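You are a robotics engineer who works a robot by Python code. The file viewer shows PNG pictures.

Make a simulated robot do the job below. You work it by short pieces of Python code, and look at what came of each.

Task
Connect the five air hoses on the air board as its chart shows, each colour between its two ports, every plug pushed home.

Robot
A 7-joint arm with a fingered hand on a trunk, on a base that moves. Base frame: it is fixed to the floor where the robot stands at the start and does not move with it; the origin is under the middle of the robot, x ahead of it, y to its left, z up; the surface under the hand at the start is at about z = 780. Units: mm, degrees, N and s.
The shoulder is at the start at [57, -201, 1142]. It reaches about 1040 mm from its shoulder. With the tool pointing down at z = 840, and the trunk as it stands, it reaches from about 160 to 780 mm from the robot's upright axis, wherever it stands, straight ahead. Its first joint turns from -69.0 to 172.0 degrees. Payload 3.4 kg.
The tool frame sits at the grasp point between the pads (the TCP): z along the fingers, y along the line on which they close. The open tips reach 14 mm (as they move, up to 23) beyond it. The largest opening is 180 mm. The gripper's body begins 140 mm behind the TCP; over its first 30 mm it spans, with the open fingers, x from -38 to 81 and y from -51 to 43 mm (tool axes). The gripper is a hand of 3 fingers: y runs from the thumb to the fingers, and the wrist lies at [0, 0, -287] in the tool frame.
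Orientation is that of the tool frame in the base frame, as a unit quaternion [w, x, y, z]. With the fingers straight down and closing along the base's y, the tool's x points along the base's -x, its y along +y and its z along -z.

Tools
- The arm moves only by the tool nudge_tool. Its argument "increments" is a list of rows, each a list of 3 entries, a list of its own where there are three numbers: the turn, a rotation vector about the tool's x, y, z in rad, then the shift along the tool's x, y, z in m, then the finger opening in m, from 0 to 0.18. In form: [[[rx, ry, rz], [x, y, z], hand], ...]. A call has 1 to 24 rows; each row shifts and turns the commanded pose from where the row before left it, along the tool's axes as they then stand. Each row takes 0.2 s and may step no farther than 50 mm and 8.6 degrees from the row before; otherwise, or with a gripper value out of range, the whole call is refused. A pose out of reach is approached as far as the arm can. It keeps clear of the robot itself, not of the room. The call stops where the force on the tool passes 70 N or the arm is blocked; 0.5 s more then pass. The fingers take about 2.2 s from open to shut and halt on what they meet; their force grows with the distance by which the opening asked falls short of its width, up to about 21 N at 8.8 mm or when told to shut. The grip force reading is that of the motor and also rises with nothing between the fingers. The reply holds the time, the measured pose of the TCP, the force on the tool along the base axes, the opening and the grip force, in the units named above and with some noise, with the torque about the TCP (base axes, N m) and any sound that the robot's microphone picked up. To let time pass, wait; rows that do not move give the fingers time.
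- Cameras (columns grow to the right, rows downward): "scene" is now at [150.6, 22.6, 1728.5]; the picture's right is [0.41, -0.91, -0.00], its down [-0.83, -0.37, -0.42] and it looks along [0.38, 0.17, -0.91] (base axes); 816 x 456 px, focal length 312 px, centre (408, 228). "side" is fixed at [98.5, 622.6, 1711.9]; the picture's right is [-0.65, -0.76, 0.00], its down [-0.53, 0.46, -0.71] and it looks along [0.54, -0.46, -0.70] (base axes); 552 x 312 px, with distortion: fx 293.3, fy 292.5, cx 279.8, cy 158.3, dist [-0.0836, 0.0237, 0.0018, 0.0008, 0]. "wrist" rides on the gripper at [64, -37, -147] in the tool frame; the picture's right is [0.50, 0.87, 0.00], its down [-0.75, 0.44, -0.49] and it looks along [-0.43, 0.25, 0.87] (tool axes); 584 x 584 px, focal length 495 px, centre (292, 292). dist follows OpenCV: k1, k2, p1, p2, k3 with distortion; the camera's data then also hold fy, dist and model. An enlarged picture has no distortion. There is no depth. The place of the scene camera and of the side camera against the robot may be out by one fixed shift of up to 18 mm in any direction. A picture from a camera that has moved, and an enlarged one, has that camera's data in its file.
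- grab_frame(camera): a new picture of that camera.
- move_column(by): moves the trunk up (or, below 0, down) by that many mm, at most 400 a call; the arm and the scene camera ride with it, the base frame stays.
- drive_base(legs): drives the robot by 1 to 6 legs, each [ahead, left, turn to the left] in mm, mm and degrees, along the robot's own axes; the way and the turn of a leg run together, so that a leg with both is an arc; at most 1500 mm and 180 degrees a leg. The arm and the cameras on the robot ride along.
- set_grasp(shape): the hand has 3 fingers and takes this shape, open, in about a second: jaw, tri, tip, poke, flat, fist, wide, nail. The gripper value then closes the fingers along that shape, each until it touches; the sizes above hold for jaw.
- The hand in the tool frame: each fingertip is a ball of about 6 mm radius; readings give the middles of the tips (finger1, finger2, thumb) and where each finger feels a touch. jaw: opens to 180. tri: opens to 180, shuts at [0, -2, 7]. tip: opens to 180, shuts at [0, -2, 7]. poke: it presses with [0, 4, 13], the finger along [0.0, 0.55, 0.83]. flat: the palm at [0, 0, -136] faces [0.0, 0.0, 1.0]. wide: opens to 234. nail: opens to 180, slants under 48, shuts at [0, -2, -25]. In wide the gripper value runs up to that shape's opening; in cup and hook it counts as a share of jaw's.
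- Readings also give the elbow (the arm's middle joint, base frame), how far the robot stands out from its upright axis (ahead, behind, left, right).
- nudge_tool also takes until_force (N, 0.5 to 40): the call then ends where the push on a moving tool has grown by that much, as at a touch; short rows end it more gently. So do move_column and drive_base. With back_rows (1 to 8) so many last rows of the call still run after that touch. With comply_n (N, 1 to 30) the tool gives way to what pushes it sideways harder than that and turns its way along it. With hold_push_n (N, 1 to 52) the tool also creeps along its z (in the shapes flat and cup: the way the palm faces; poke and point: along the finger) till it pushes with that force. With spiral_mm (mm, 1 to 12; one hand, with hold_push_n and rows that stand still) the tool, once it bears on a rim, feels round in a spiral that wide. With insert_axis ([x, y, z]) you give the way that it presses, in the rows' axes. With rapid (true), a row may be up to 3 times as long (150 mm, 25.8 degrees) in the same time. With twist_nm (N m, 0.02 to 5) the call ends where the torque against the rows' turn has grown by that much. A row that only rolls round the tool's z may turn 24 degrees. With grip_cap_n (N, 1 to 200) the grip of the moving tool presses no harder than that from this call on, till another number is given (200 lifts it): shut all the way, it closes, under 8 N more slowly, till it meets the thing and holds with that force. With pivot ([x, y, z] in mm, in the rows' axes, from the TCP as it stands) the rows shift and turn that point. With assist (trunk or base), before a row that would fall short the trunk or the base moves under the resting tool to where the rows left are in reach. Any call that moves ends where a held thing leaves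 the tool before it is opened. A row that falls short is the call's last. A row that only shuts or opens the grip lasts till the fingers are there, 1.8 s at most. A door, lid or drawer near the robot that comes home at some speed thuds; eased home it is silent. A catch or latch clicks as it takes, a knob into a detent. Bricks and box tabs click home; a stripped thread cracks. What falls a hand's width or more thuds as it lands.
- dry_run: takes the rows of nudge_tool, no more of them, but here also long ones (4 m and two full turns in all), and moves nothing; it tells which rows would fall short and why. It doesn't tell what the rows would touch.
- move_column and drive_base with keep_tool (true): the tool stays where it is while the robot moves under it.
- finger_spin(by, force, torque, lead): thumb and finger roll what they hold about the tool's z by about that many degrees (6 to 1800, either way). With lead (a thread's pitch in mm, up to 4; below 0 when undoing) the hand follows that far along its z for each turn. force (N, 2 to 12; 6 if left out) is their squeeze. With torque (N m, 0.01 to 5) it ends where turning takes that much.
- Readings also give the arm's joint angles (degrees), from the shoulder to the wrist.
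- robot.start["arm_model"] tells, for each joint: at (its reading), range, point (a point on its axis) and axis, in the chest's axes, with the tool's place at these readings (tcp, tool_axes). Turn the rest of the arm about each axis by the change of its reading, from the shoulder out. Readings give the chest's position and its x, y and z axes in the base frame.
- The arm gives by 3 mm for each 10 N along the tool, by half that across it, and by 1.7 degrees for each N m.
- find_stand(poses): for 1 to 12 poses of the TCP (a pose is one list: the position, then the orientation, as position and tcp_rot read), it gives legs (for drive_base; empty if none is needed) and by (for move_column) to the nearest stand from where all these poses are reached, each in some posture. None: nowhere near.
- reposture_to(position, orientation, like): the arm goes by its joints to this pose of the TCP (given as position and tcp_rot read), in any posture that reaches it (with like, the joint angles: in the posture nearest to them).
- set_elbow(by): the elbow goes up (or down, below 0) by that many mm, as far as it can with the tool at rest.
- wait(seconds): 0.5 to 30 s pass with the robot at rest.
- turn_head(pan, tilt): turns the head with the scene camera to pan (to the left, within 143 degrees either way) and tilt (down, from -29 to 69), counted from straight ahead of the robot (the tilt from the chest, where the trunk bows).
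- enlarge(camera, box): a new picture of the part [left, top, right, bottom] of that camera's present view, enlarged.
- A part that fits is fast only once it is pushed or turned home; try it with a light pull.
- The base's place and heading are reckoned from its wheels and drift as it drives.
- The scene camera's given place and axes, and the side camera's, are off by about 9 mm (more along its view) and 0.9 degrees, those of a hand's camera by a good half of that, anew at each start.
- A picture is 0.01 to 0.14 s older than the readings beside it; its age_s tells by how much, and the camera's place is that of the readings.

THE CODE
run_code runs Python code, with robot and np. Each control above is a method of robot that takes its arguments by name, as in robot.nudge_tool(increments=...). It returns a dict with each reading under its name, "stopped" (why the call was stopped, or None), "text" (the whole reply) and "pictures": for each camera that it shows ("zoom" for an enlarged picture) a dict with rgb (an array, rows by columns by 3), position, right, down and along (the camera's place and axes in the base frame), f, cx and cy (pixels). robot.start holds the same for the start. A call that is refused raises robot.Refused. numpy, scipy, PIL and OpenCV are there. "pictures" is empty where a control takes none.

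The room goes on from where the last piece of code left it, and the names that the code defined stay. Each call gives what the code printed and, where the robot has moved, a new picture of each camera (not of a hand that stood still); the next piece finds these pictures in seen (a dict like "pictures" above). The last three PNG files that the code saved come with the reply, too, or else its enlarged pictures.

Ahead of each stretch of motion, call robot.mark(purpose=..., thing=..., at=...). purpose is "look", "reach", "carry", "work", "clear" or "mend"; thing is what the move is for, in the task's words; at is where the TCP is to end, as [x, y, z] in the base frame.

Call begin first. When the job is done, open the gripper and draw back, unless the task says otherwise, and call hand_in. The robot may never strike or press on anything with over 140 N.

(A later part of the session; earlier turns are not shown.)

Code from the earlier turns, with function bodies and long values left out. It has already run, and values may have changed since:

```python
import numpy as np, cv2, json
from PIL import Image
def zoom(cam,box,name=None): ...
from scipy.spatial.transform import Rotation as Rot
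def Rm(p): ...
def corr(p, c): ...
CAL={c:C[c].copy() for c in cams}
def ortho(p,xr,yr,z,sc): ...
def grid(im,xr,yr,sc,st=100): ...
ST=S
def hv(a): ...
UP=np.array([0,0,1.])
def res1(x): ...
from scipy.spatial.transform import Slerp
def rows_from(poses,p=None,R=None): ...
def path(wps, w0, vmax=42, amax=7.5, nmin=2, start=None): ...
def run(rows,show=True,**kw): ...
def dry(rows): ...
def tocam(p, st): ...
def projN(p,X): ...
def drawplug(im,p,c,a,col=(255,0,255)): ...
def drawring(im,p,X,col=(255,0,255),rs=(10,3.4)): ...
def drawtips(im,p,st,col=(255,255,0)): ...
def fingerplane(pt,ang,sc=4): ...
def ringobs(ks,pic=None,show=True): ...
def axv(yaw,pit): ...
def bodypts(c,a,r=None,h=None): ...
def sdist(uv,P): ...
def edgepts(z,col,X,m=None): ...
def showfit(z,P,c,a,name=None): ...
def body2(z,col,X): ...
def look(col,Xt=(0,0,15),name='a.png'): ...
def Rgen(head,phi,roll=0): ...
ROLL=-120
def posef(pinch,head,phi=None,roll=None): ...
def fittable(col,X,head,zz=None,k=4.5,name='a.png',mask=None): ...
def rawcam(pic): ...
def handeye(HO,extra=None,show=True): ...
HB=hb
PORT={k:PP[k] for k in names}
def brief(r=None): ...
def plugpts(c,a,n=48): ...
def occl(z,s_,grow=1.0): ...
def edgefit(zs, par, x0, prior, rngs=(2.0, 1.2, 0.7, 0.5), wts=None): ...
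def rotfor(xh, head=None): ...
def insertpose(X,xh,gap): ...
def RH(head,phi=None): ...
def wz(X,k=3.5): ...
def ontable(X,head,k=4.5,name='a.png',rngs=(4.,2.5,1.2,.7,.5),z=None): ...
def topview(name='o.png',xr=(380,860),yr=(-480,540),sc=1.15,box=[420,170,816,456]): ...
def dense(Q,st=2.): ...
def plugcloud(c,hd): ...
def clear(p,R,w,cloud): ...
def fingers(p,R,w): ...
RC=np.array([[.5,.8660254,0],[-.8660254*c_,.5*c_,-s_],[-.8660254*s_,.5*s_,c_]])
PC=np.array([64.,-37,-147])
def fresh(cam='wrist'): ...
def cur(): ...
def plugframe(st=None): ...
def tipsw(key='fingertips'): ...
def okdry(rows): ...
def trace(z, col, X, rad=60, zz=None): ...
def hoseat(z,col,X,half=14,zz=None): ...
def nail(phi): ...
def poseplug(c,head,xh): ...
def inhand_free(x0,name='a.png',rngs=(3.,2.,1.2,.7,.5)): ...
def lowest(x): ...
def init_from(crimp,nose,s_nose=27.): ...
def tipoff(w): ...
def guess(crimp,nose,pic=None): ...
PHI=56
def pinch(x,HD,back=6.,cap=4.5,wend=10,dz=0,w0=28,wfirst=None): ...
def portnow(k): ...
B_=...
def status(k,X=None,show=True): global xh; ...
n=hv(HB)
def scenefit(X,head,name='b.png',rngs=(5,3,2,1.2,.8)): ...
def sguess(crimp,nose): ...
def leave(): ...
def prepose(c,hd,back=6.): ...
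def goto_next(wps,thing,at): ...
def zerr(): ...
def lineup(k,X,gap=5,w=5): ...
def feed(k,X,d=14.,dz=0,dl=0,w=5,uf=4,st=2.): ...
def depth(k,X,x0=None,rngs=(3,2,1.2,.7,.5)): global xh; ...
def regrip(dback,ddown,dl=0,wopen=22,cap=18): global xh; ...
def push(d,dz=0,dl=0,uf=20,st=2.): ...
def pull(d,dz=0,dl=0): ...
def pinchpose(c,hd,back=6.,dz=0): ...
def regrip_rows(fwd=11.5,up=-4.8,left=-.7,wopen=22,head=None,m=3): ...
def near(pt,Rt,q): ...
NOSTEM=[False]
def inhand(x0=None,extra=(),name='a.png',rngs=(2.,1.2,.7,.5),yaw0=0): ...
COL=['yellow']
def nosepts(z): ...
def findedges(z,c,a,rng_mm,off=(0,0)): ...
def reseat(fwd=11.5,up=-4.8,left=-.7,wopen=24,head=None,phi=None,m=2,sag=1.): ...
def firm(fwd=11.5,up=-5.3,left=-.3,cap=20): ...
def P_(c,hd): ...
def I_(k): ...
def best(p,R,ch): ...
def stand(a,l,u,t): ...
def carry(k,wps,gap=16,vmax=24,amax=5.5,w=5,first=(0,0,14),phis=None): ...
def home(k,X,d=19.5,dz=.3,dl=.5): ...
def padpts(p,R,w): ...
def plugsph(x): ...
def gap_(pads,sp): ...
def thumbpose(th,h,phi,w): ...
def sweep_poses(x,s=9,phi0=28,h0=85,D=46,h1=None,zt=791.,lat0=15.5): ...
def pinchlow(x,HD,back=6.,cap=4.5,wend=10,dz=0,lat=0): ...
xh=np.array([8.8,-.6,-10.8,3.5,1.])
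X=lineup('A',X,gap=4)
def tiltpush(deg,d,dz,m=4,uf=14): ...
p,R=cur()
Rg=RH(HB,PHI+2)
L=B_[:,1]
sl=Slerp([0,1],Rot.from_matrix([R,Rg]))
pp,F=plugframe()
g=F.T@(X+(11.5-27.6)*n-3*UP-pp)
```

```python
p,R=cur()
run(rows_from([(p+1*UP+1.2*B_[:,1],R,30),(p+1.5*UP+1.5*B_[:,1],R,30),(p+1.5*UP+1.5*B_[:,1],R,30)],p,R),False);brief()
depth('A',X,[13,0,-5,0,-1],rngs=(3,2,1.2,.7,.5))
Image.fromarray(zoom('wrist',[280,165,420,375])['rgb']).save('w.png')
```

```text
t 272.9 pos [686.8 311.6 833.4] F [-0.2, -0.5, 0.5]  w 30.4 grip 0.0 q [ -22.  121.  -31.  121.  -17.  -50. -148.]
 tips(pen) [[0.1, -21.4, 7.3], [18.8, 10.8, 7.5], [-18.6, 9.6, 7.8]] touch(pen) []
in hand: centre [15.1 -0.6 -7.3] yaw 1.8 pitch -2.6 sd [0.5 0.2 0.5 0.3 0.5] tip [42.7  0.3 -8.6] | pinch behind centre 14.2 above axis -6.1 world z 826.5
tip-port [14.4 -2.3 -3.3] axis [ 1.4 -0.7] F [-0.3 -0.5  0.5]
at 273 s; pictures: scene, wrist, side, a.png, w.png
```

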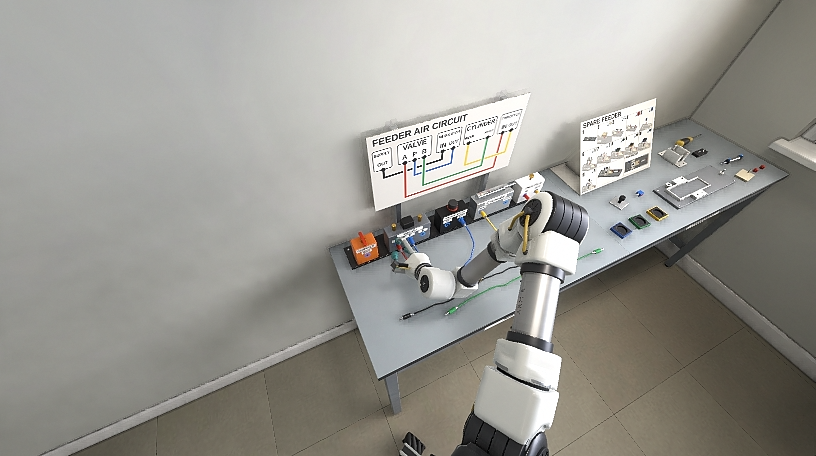

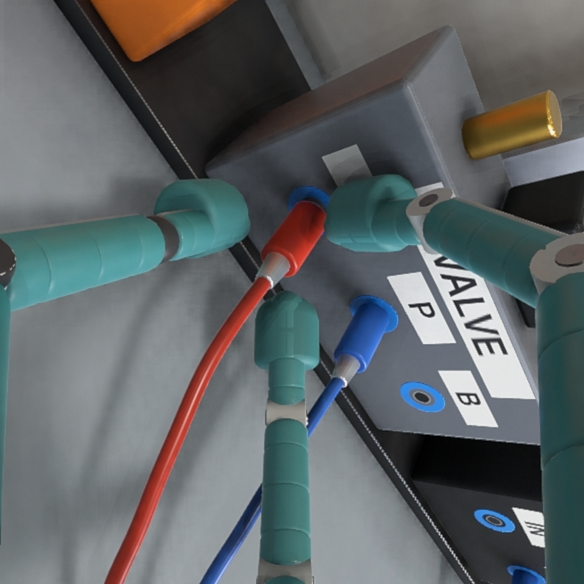

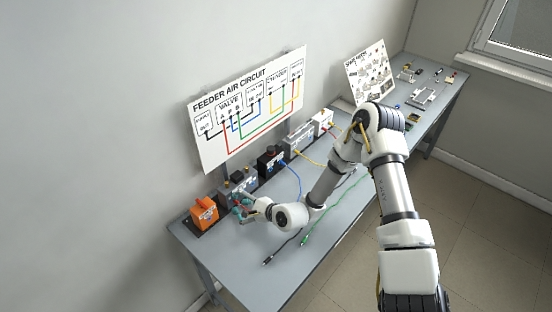

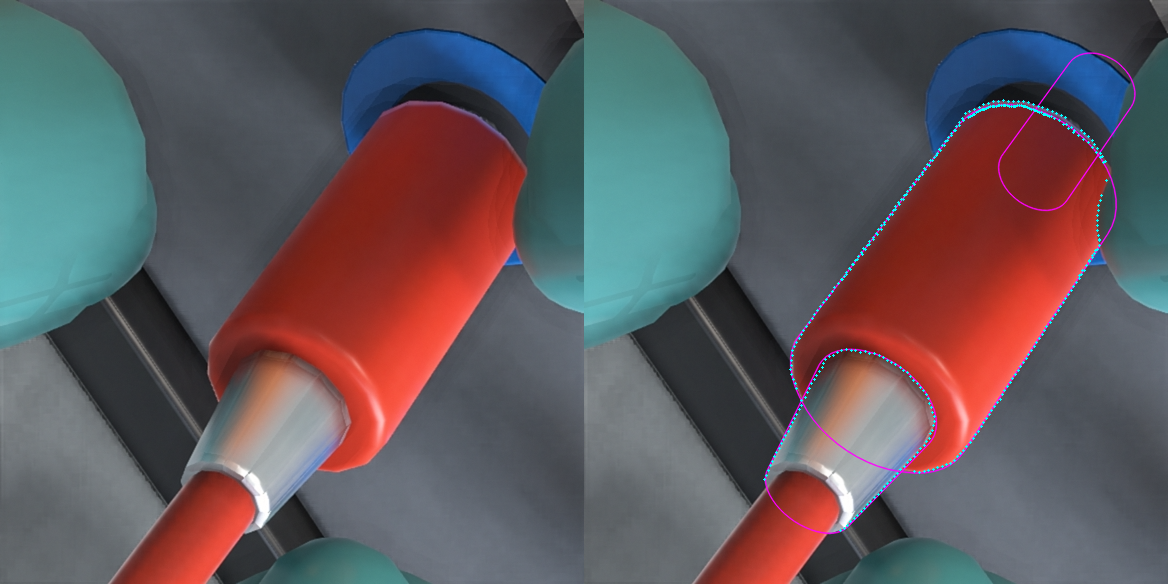

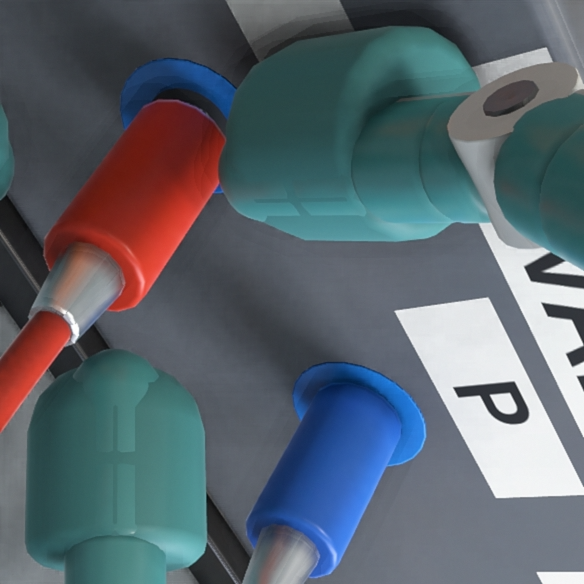

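```python
def ringX(k,others=()):
    pic=fresh();o=ringobs([k]+list(others),pic);cp=corr(pic,CAL['wrist'])['position']
    good=[v for v in o.values() if v['inl']>.75 and abs(v['r']-10.47)<.6]
    sc=np.mean([10.47/v['r'] for v in good]) if good else 1.
    sc=1+.8*(sc-1)
    if k in o and o[k]['inl']>.5 and abs(o[k]['r']-10.47)<.6:Xk=o[k]['X']
    else:Xk=PORT[k]+np.mean([v['X']-PORT[v['k']] for v in good],axis=0)
    pcur=np.array(pic['position'])-(Rm(pic).T@RC)@PC
    return cp+(Xk-cp)*sc,pcur,Rm(pic).T@RC
def inport(k,x0,others=(),name='a.png',rngs=(2,1.2,.7,.5)):
    global xh
    Xk,p,R=ringX(k,others);F=R@Rgen(0,PHI,ROLL).T;Xh=F.T@(Xk-p);nh=F.T@n
    z=zoom('wrist',[218,180,338,300]);Rz=Rm(z).T@RC;pz=np.array(z['position'])-Rz@PC;Fz=Rz@Rgen(0,PHI,ROLL).T;z=corr(z,CAL['wrist'])
    par=lambda x:(pz+Fz@x[:3],Fz@axv(x[3],x[4]))
    def prior(x):
        a=axv(x[3],x[4]);v=Xh+3*nh-x[:3];v=v-(v@a)*a;return np.r_[v/.45,x[3]/15,x[4]/15]
    NOSTEM[0]=True
    try:x,sd_,ims=edgefit([z],par,np.array(x0,float),prior,rngs)
    finally:NOSTEM[0]=False
    xh=x;tip=x[:3]+27.6*axv(x[3],x[4]);print('in hand',x,'depth %.1f'%((tip-Xh)@nh),'axis vs port',np.degrees(B_.T@F@axv(x[3],x[4]))[1:],'port in hand',Xh)
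    if name:Image.fromarray(np.hstack([np.ascontiguousarray(z['rgb']),ims[0]])).save(name)
    return Xh
Xh=inport('A',xh,['P','B'])
```

```text
A left,up,radius [-0.9, 1.1, 10.27] inl 0.85 D 183
P left,up,radius [-0.83, 1.08, 10.3] inl 0.72 D 206
B left,up,radius [-1.22, 0.67, 10.47] inl 1.00 D 239
in hand [13.8  0.  -6.   1.6 -3. ] depth 11.9 axis vs port [ 1.2 -1.1] port in hand [29.5  1.2 -6.3]
at 273 s; pictures: a.png
```

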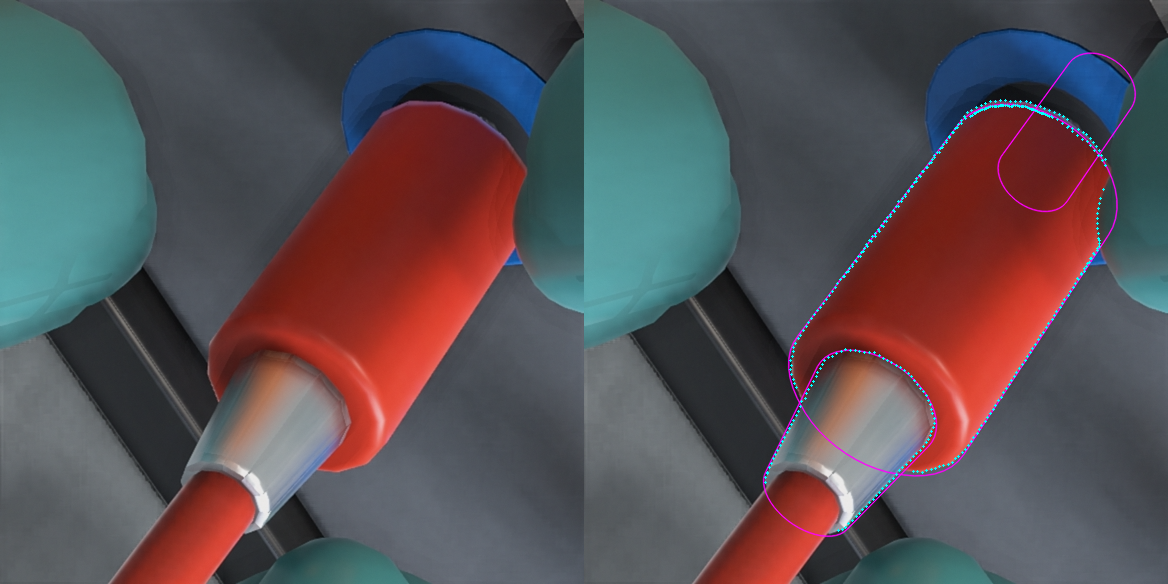

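```python
firm(fwd=12.,up=-4.8,left=-.3);Xh=inport('A',[11.5,-.5,-4.5,1.5,-3],['P','B'])
```

```text
shift [ 1.8  0.3 -1.2]
t 274.7 pos [688.1 312.3 832.9] F [0.6, 0.6, 2.2] [0.46, 0.05, 1.55] w 19.3 grip 14.0 q [ -22.  120.  -31.  121.  -17.  -50. -148.]
 tips(pen) [[-0.4, -12.8, 5.5], [9.7, 4.6, 5.4], [-9.9, 6.4, 4.8]] touch(pen) [[-0.5, -10.9, 11.3], [5.9, 5.0, 5.5], [-7.4, 5.3, 5.3]]
A left,up,radius [-0.13, 1.35, 9.93] inl 0.92 D 180
P left,up,radius [0.15, 1.46, 10.22] inl 0.69 D 203
B left,up,radius [0.38, 1.16, 10.36] inl 1.00 D 235
in hand [12.2 -0.3 -6.2  1.  -1.2] depth 10.9 axis vs port [0.7 0.9] port in hand [28.8  0.4 -6.5]
at 275 s; pictures: scene, wrist, side, a.png
```

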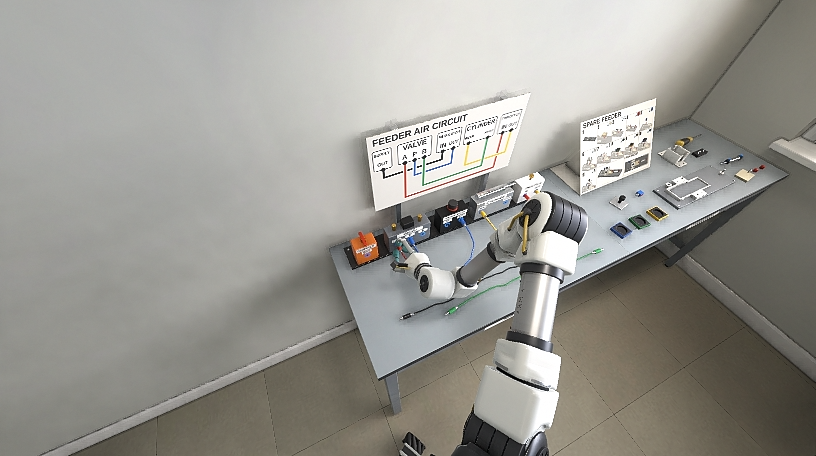

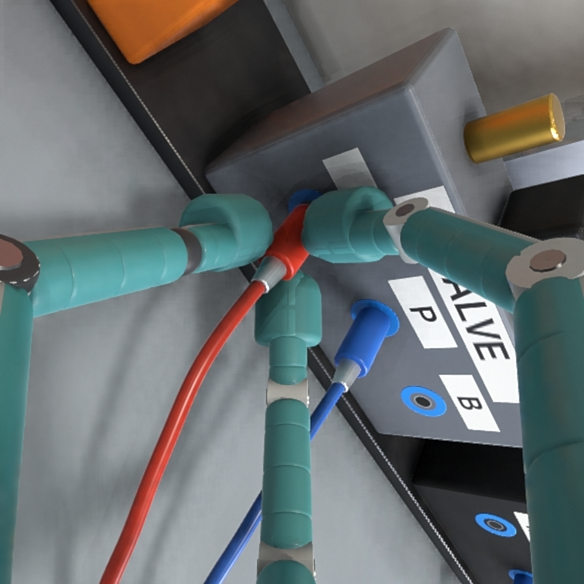

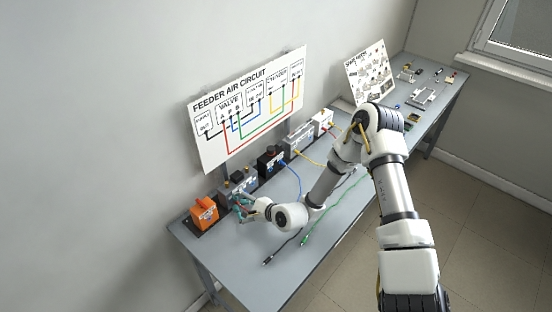

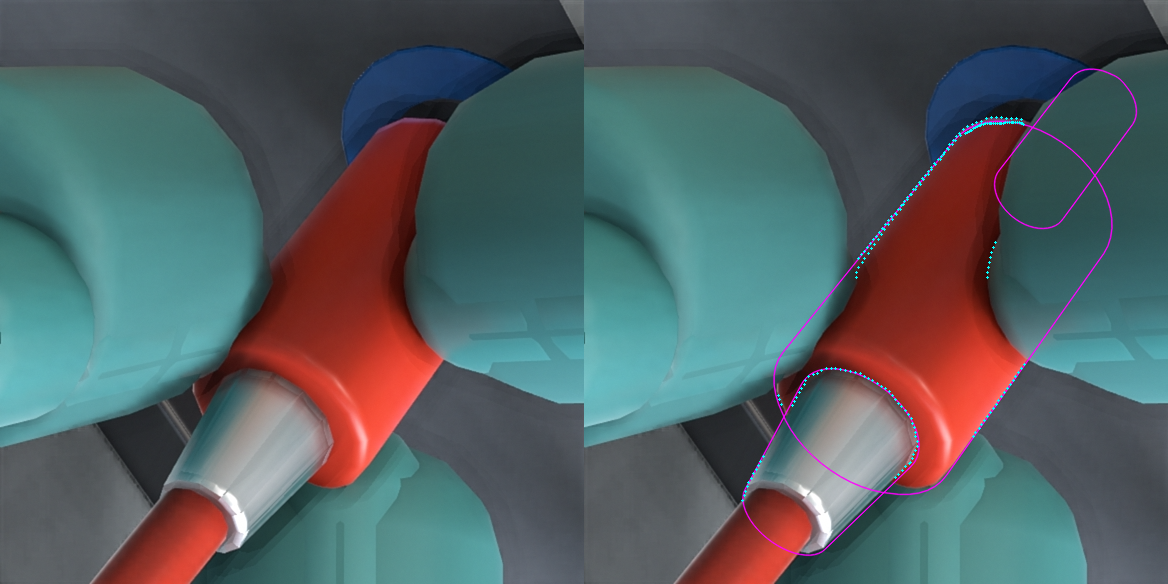

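```python
def home(k,others=(),d=19.5,dz=.3,dl=.5,uf=27):
    push(d,dz=dz,dl=dl,uf=uf);snap='snap' in ST['text'];F=-(np.array(ST['contact_force'])@n);print('torque',B_.T@np.array(ST['wrist_torque'])*1000)
    if snap:pull(.56*F+3.3,dz=1.)
    inport(k,xh-([0,0,0,0,0] if snap else [2.5,0,0,0,0]),others,rngs=(3,2,1.2,.7,.5))
    return snap
robot.mark(purpose='work',thing='red hose plug into VALVE A',at=[692,313,833])
print(home('A',['P','B'],d=15,dz=-.2,dl=.2))
```

```text
t 276.9 pos [693.1 313.5 834.2] F [-17.4, -3.7, 6.7]  w 21.1 grip 19.8 q [ -23.  120.  -29.  119.  -17.  -48. -148.]
 tips(pen) [[0.7, -10.6, 4.2], [8.7, 5.5, 5.3], [-9.9, 6.4, 4.8]] touch(pen) [[0.5, -8.7, 10.1], [5.4, 5.2, 4.1], [-7.4, 5.1, 3.8]]
 >> heard: snap
moved [4.9 0.4 2.3]
torque [ -10.9 -159.9    0. ]
t 278.5 pos [691.3 313.1 834.6] F [4.8, 1.8, 0.5] [4.57, 1.85, 1.46] w 20.5 grip 20.1 q [ -22.  120.  -31.  120.  -17.  -49. -148.]
 tips(pen) [[-0.3, -11.9, 5.3], [9.8, 4.6, 5.4], [-9.9, 6.4, 4.8]] touch(pen) [[0.8, -9.2, 10.6], [4.6, 3.8, 5.4], [-6.2, 4.9, 3.7]]
moved [-1.6 -0.2 -0.6] F [4.8 1.2 1.5]
A left,up,radius [1.14, 0.2, 8.25] inl 0.56 D 179
P left,up,radius [0.06, 1.33, 10.26] inl 0.71 D 202
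B left,up,radius [0.02, 1.04, 10.4] inl 1.00 D 235
in hand [ 9.5  0.6 -4.5  0.6 -5.3] depth 14.2 axis vs port [ 0.3 -3. ] port in hand [22.8  1.6 -6. ]
True
at 279 s; pictures: scene, wrist, side, a.png
```

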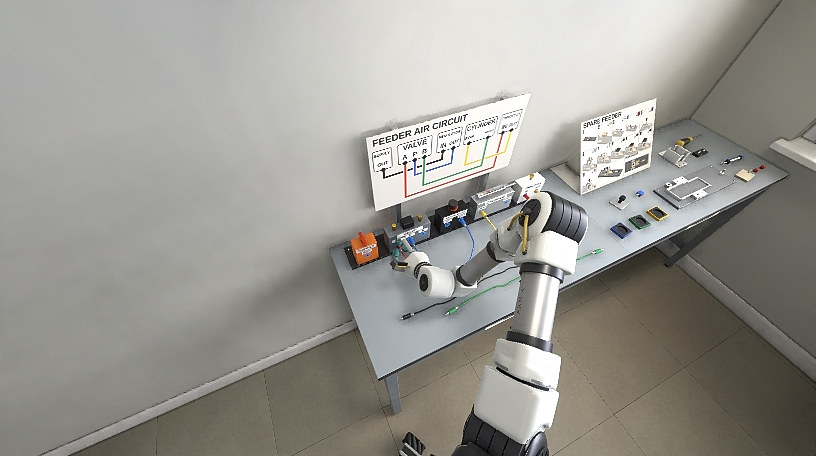

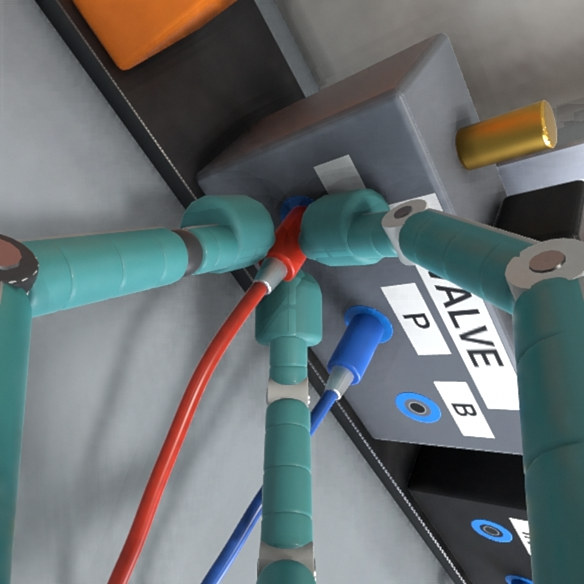

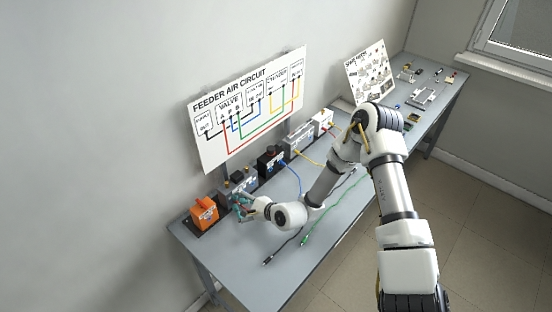

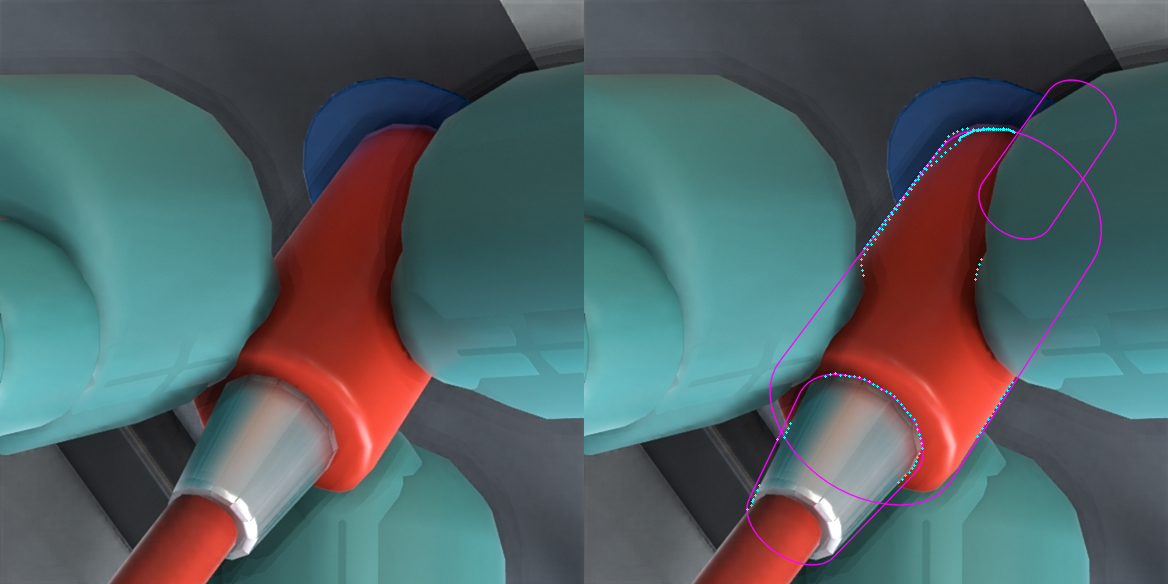

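```python
def sideview(name='s.png',xr=(380,830),yr=(-480,480),sc=1.2,box=[225,110,410,290]):
    z=corr(zoom('side',box),CAL['side']);Image.fromarray(grid(ortho(z,xr,yr,784,sc),xr,yr,sc)).save(name)
sideview()
xk=scenefit(np.array([459.,362]),94,name='c.png')
topview(xr=(380,830),yr=(-480,480),sc=1.2,box=[340,170,620,340])
```

```text
on bench [459.2 362.1 786.   94.4] sd [0.2 0.2 0.4 0.5]
at 279 s; pictures: s.png, c.png, o.png
```

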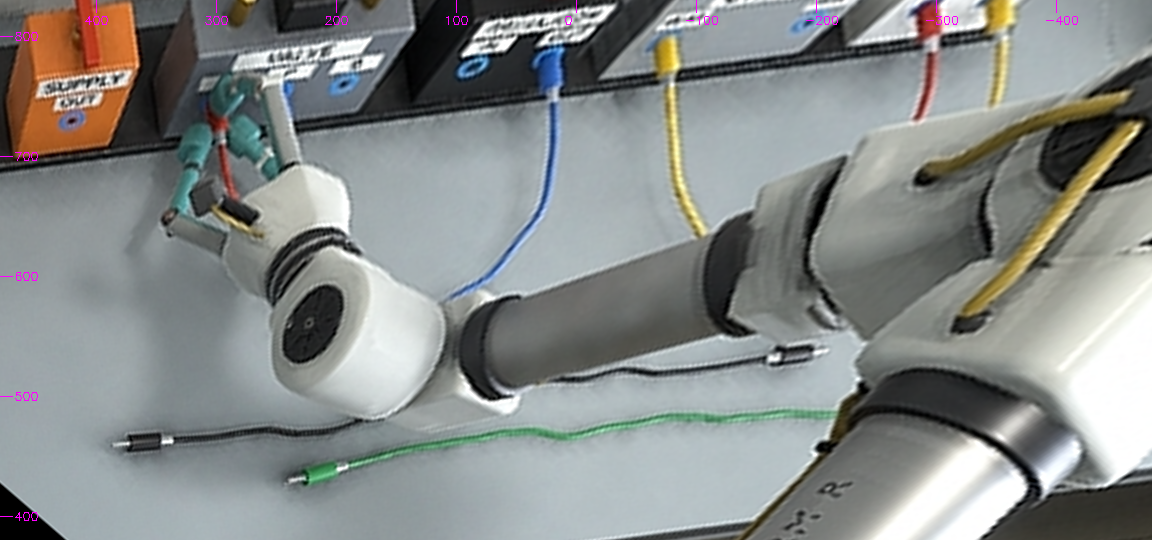

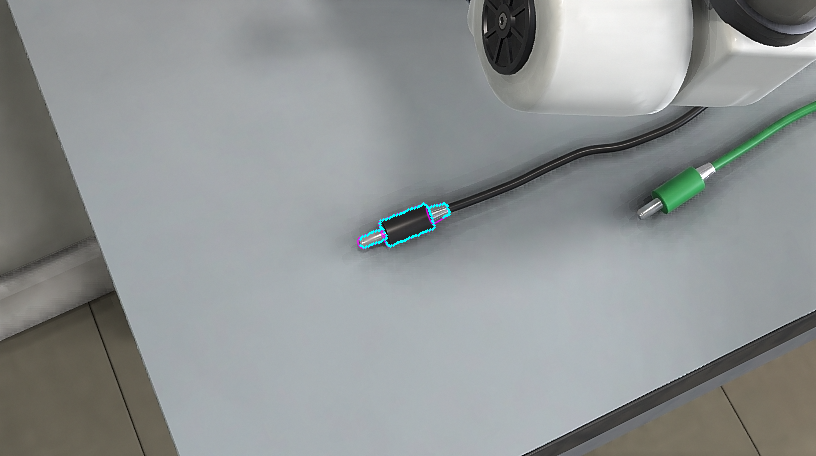

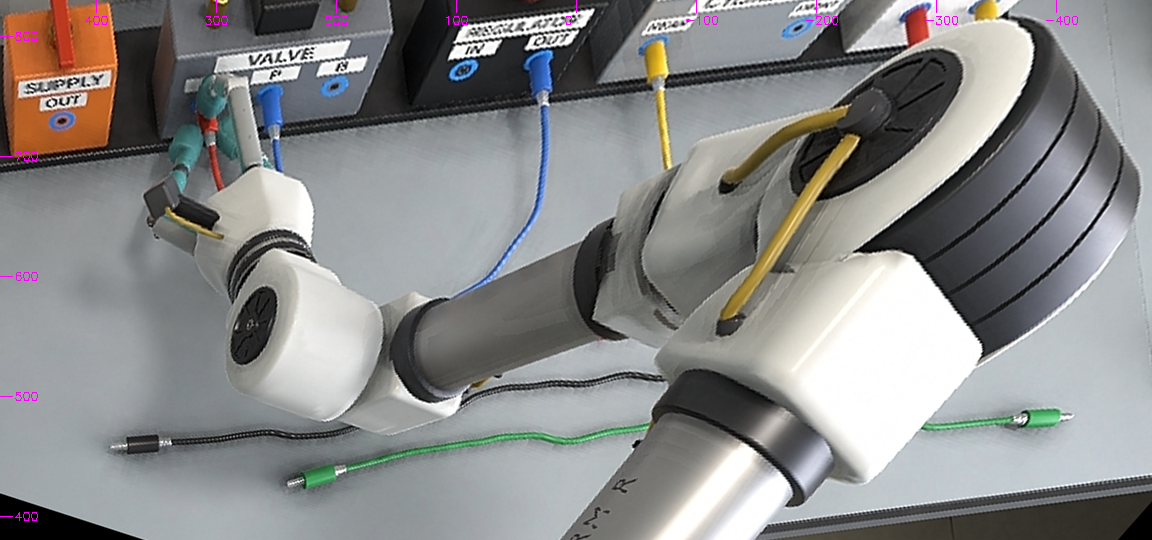

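```python
COL[0]='black'
def leave():
    p,R=cur();n=hv(HB)
    return [(p+1.5*n,R,26),(p-5*n+2*UP,R,29),(p-12*n+16*UP,R,29)]
pre,Rg=prepose(xk,xk[3]);print(pre)
lv=leave();r1=rows_from(lv)
wps=[(np.array([630.,318,875]),RH(22,PHI+5),28),(np.array([545.,325,880]),RH(58,PHI+8),28),(np.array([475.,328,850]),RH(88,PHI+2),28),(pre,Rg,28)]
r2=path(wps,28,start=lv[-1][:2])
r3=rows_from([pinchpose(xk,xk[3])+(10,),(np.array([500.,455,885]),RH(66,PHI+5),5),(np.array([580.,462,915]),RH(32,PHI+6),5),I_('S')+(5,)],pre,Rg)
print(len(r1+r2+r3))
if okdry(r1+r2+r3):
    goto_next(wps,('red hose plug in VALVE A','black hose, left plug'),[460,354,796])
    xy=ontable(xk[:3],xk[3],rngs=(6,4,2.5,1.2,.7,.5));print(zerr(),cur()[0]-pre)
```

```text
[461.  339.5 820.9]
20
t 283.5 pos [460.4 340.4 822.5] F [-0.2, 1.2, 0.3]  w 26.7 grip 0.1 q [ -15.  124.  -40.  102. -147.  -56.  -84.]
 tips(pen) [[-0.2, -20.3, 8.9], [17.5, 9.7, 6.4], [-18.8, 10.8, 7.8]] touch(pen) []
on bench [462.8 361.  785.5  94.5] sd [0.1 0.3 0.4 0.2]
-0.17425286984092736 [-1.5 -0.4  2. ]
at 284 s; pictures: scene, wrist, side, a.png
```

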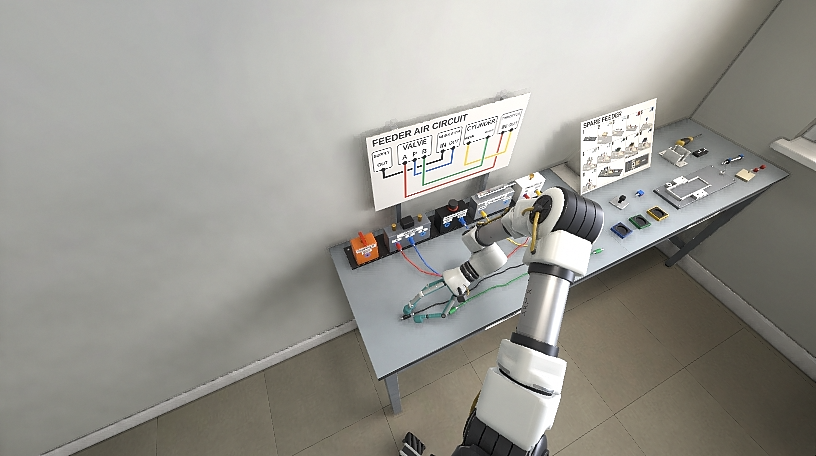

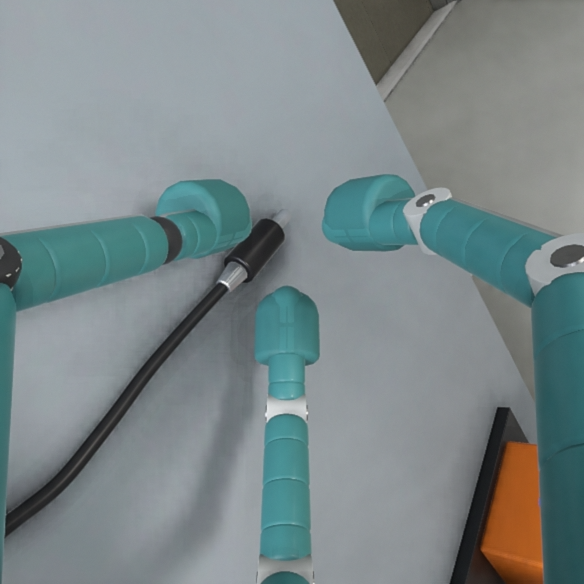

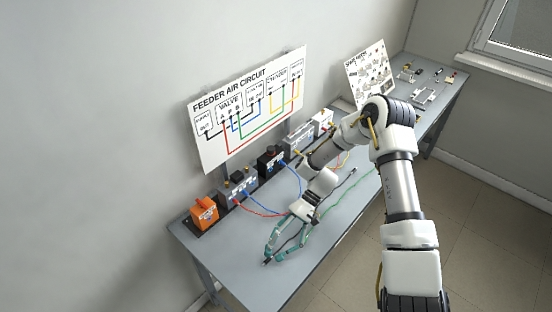

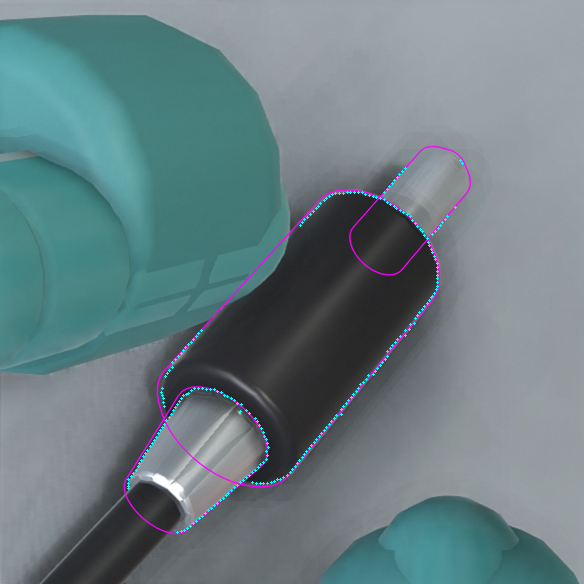

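```python
def pinch2(x,back=6.5,dz=-1.3):
    HD=x[3];pg,Rg=pinchpose(x,HD,back,dz);h=hv(HD)
    run(rows_from([(pg+16*UP-6*h,Rg,28),(pg+9*UP-1*h,Rg,29),(pg+5*UP,Rg,27)]),False)
    pinchlow(x,HD,back=back,dz=dz-zerr())
pinch2(xy)
xh=inhand(yaw0=0,rngs=(3,2,1.2,.7,.5))
```

```text
t 286.5 pos [463.1 354.7 795.6] F [-1.0, -0.8, 4.3] [-1.0, -0.86, 3.46] w 14.0 grip 4.9 q [ -22.  122.  -34.  101. -145.  -54.  -87.]
 tips(pen) [[-0.2, -8.3, 4.9], [12.5, 5.8, 6.6], [-11.2, 5.3, 6.1]] touch(pen) [[-0.1, -3.2, 7.9], [8.0, 6.3, 6.2], [-6.0, 7.5, 8.8]]
aim [463.4 352.8 795.5] at [462.4 353.4 795.5] tips z [799.6 787.  787.7]
in hand: centre [ 7.2 -1.4 -9.4] yaw -0.2 pitch -5.1 sd [0.9 0.5 1.  0.4 0.8] tip [ 34.7  -1.5 -11.9] | pinch behind centre 5.2 above axis 0.8 world z 786.1
at 287 s; pictures: scene, wrist, side, a.png
```

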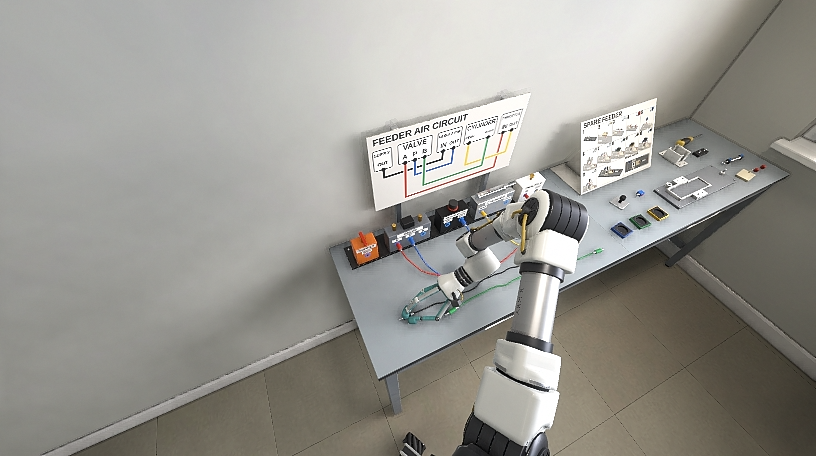

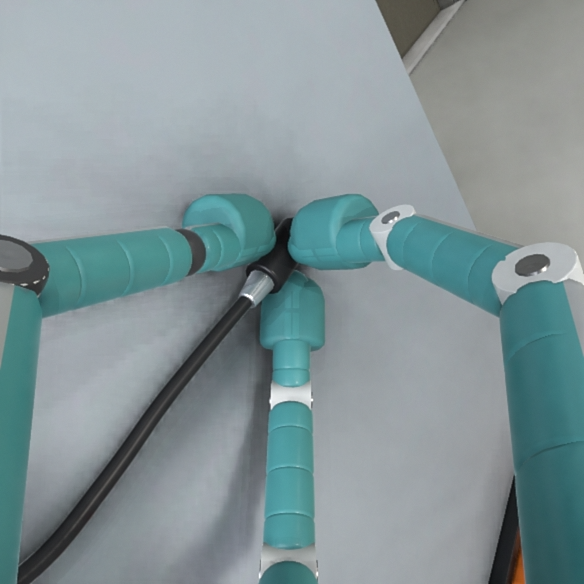

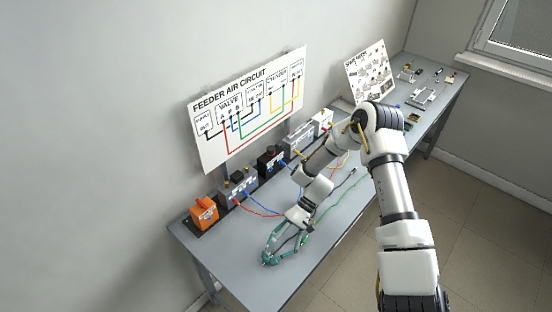

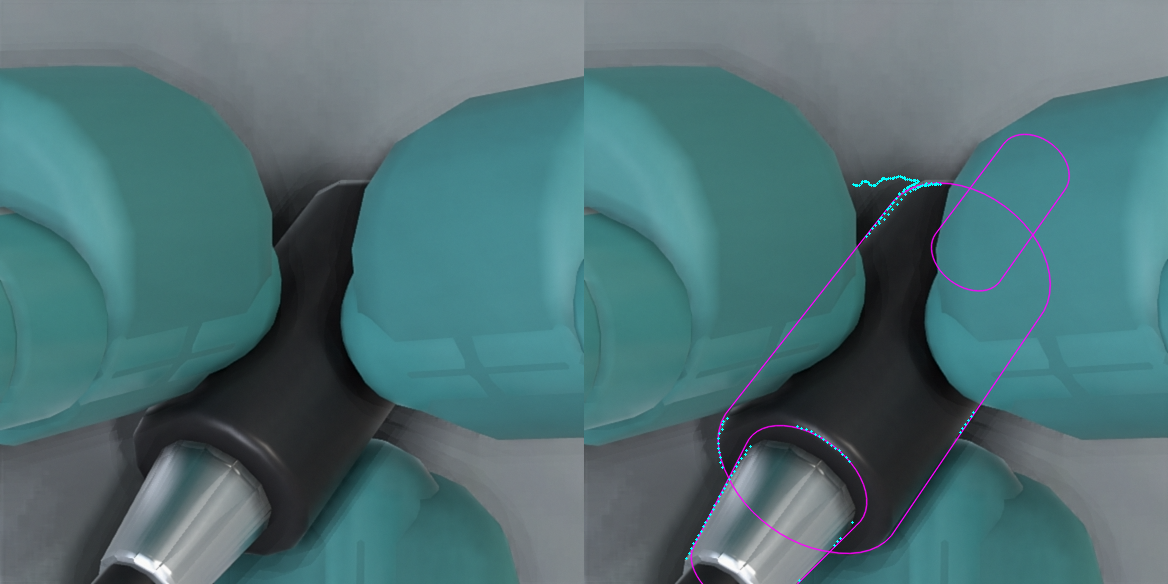

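```python
COL[0]=None
xh=inhand(np.array([6.2,-1.3,-10.2,0,-1.]),rngs=(1.2,.7,.5),name='b.png')
xh=np.r_[xh[:4],1.]
robot.mark(purpose='carry',thing='black hose, left plug',at=[float(a) for a in insertpose(PORT['S'],xh,14)[0]])
if carry('S',[((463,408,830),88),((498,455,882),66,6),((578,462,912),32,7),((640,432,882),10,2)],gap=14):
    X=status('S')
    topview(xr=(380,830),yr=(-480,480),sc=1.2,box=[340,170,620,340])
```

```text
in hand: centre [ 6.1 -1.1 -8.9] yaw 0.8 pitch -2.0 sd [1.1 0.6 1.1 0.8 1.1] tip [33.7 -0.7 -9.9] | pinch behind centre 4.0 above axis 0.6 world z 786.6
22
t 291.5 pos [652.1 424.7 835.9] F [-0.4, -0.2, -0.5]  w 13.9 grip 3.2 q [ -37.  134.  -12.  129.    1.  -60. -147.]
 tips(pen) [[-1.6, -8.0, 4.5], [12.1, 6.3, 6.9], [-10.3, 5.3, 6.7]] touch(pen) [[0.5, -3.3, 8.8], [7.2, 7.3, 6.8], [-6.0, 5.6, 7.4]]
in hand: centre [  8.3  -1.3 -10.4] yaw 3.4 pitch 5.2 sd [0.9 0.5 1.  0.7 1.3] tip [35.8  0.3 -7.9] | pinch behind centre 5.7 above axis 2.3 world z 825.7
S left,up,radius [-0.3, 1.98, 10.3] inl 0.93 D 198
tip-port(fwd,left,up) [-12.6   2.2  -1.1] (seen) axis [2.4 4.5] F(fwd,left,up) [-0.4 -0.1 -0.5]
at 291 s; pictures: scene, wrist, side, b.png, a.png, o.png
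```

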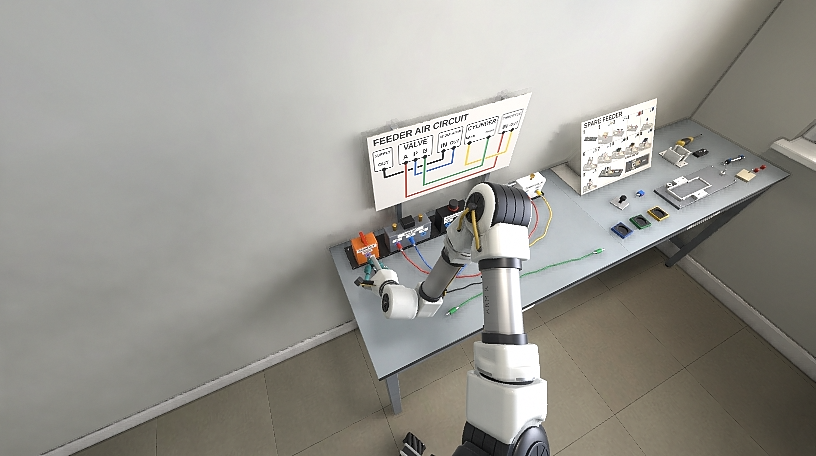

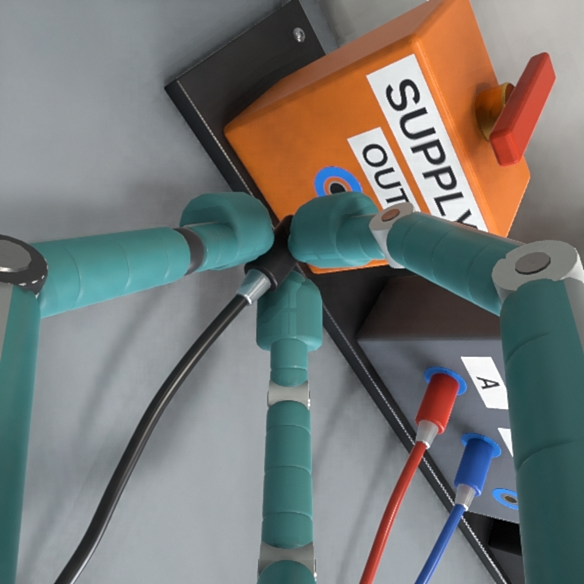

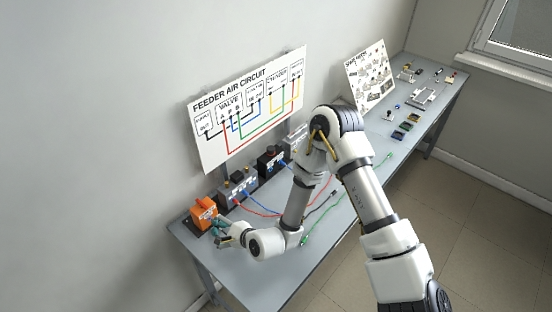

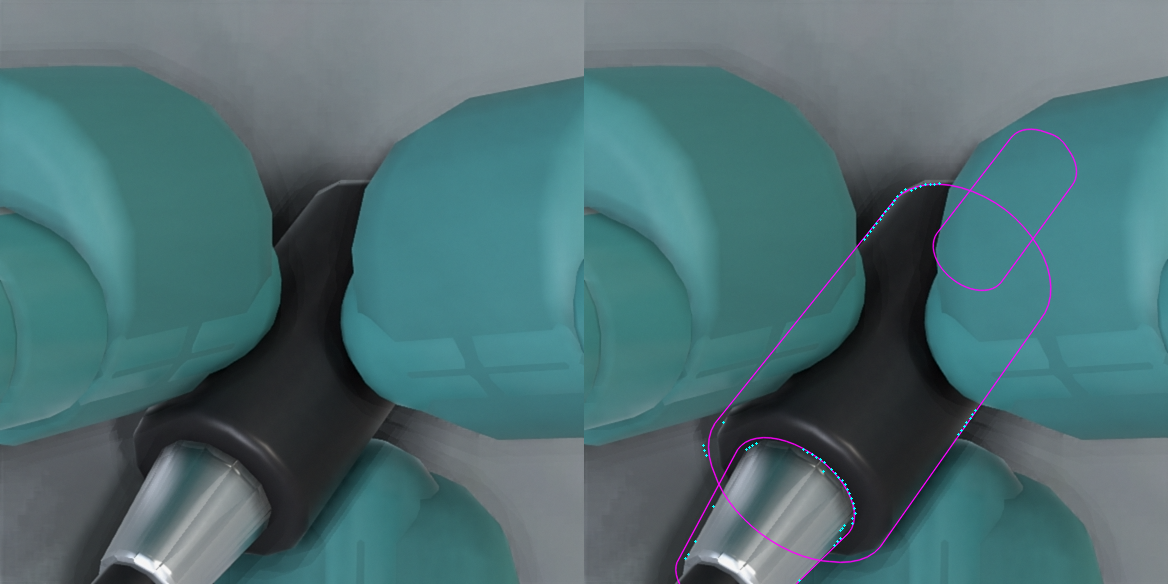

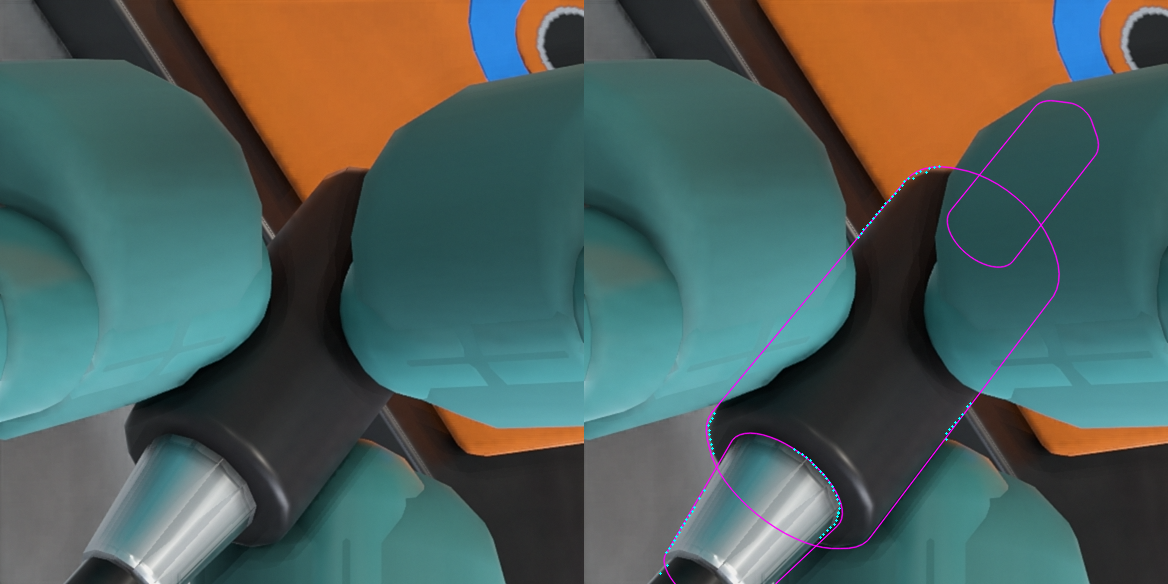

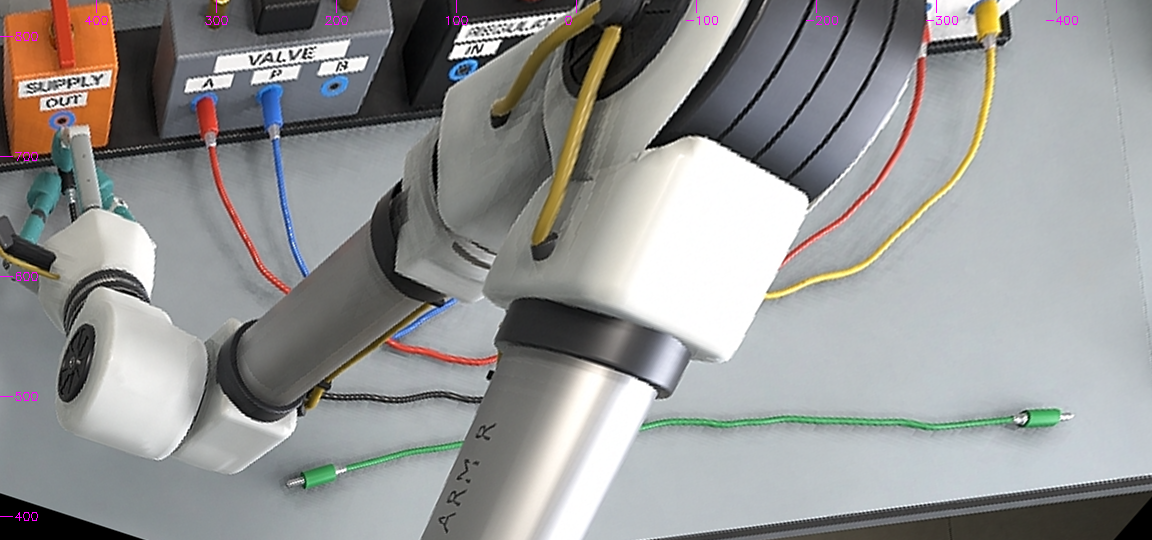

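```python
robot.mark(purpose='work',thing='black hose plug into SUPPLY OUT',at=[float(a) for a in insertpose(X,xh,-14)[0]])
X=lineup('S',X,gap=4)
```

```text
t 292.3 pos [661.8 426.  840.1] F [0.2, 0.3, -0.9]  w 13.9 grip 3.3 q [ -34.  137.  -12.  128.   10.  -52. -149.]
 tips(pen) [[-1.6, -8.0, 4.5], [12.1, 6.3, 6.9], [-10.3, 5.3, 6.7]] touch(pen) [[0.6, -3.9, 8.8], [7.1, 6.4, 7.5], [-5.5, 6.2, 7.2]]
in hand: centre [  8.8  -1.5 -10.8] yaw 4.1 pitch 6.3 sd [0.8 0.4 0.9 0.6 1.2] tip [36.2  0.5 -7.8] | pinch behind centre 6.1 above axis 2.9 world z 829.0
S left,up,radius [-1.81, 1.44, 10.39] inl 0.90 D 193
tip-port(fwd,left,up) [-3.7 -0.1  0.6] (seen) axis [0.7 0.8] F(fwd,left,up) [ 0.2  0.3 -0.9]
at 292 s; pictures: scene, wrist, side, a.png
```

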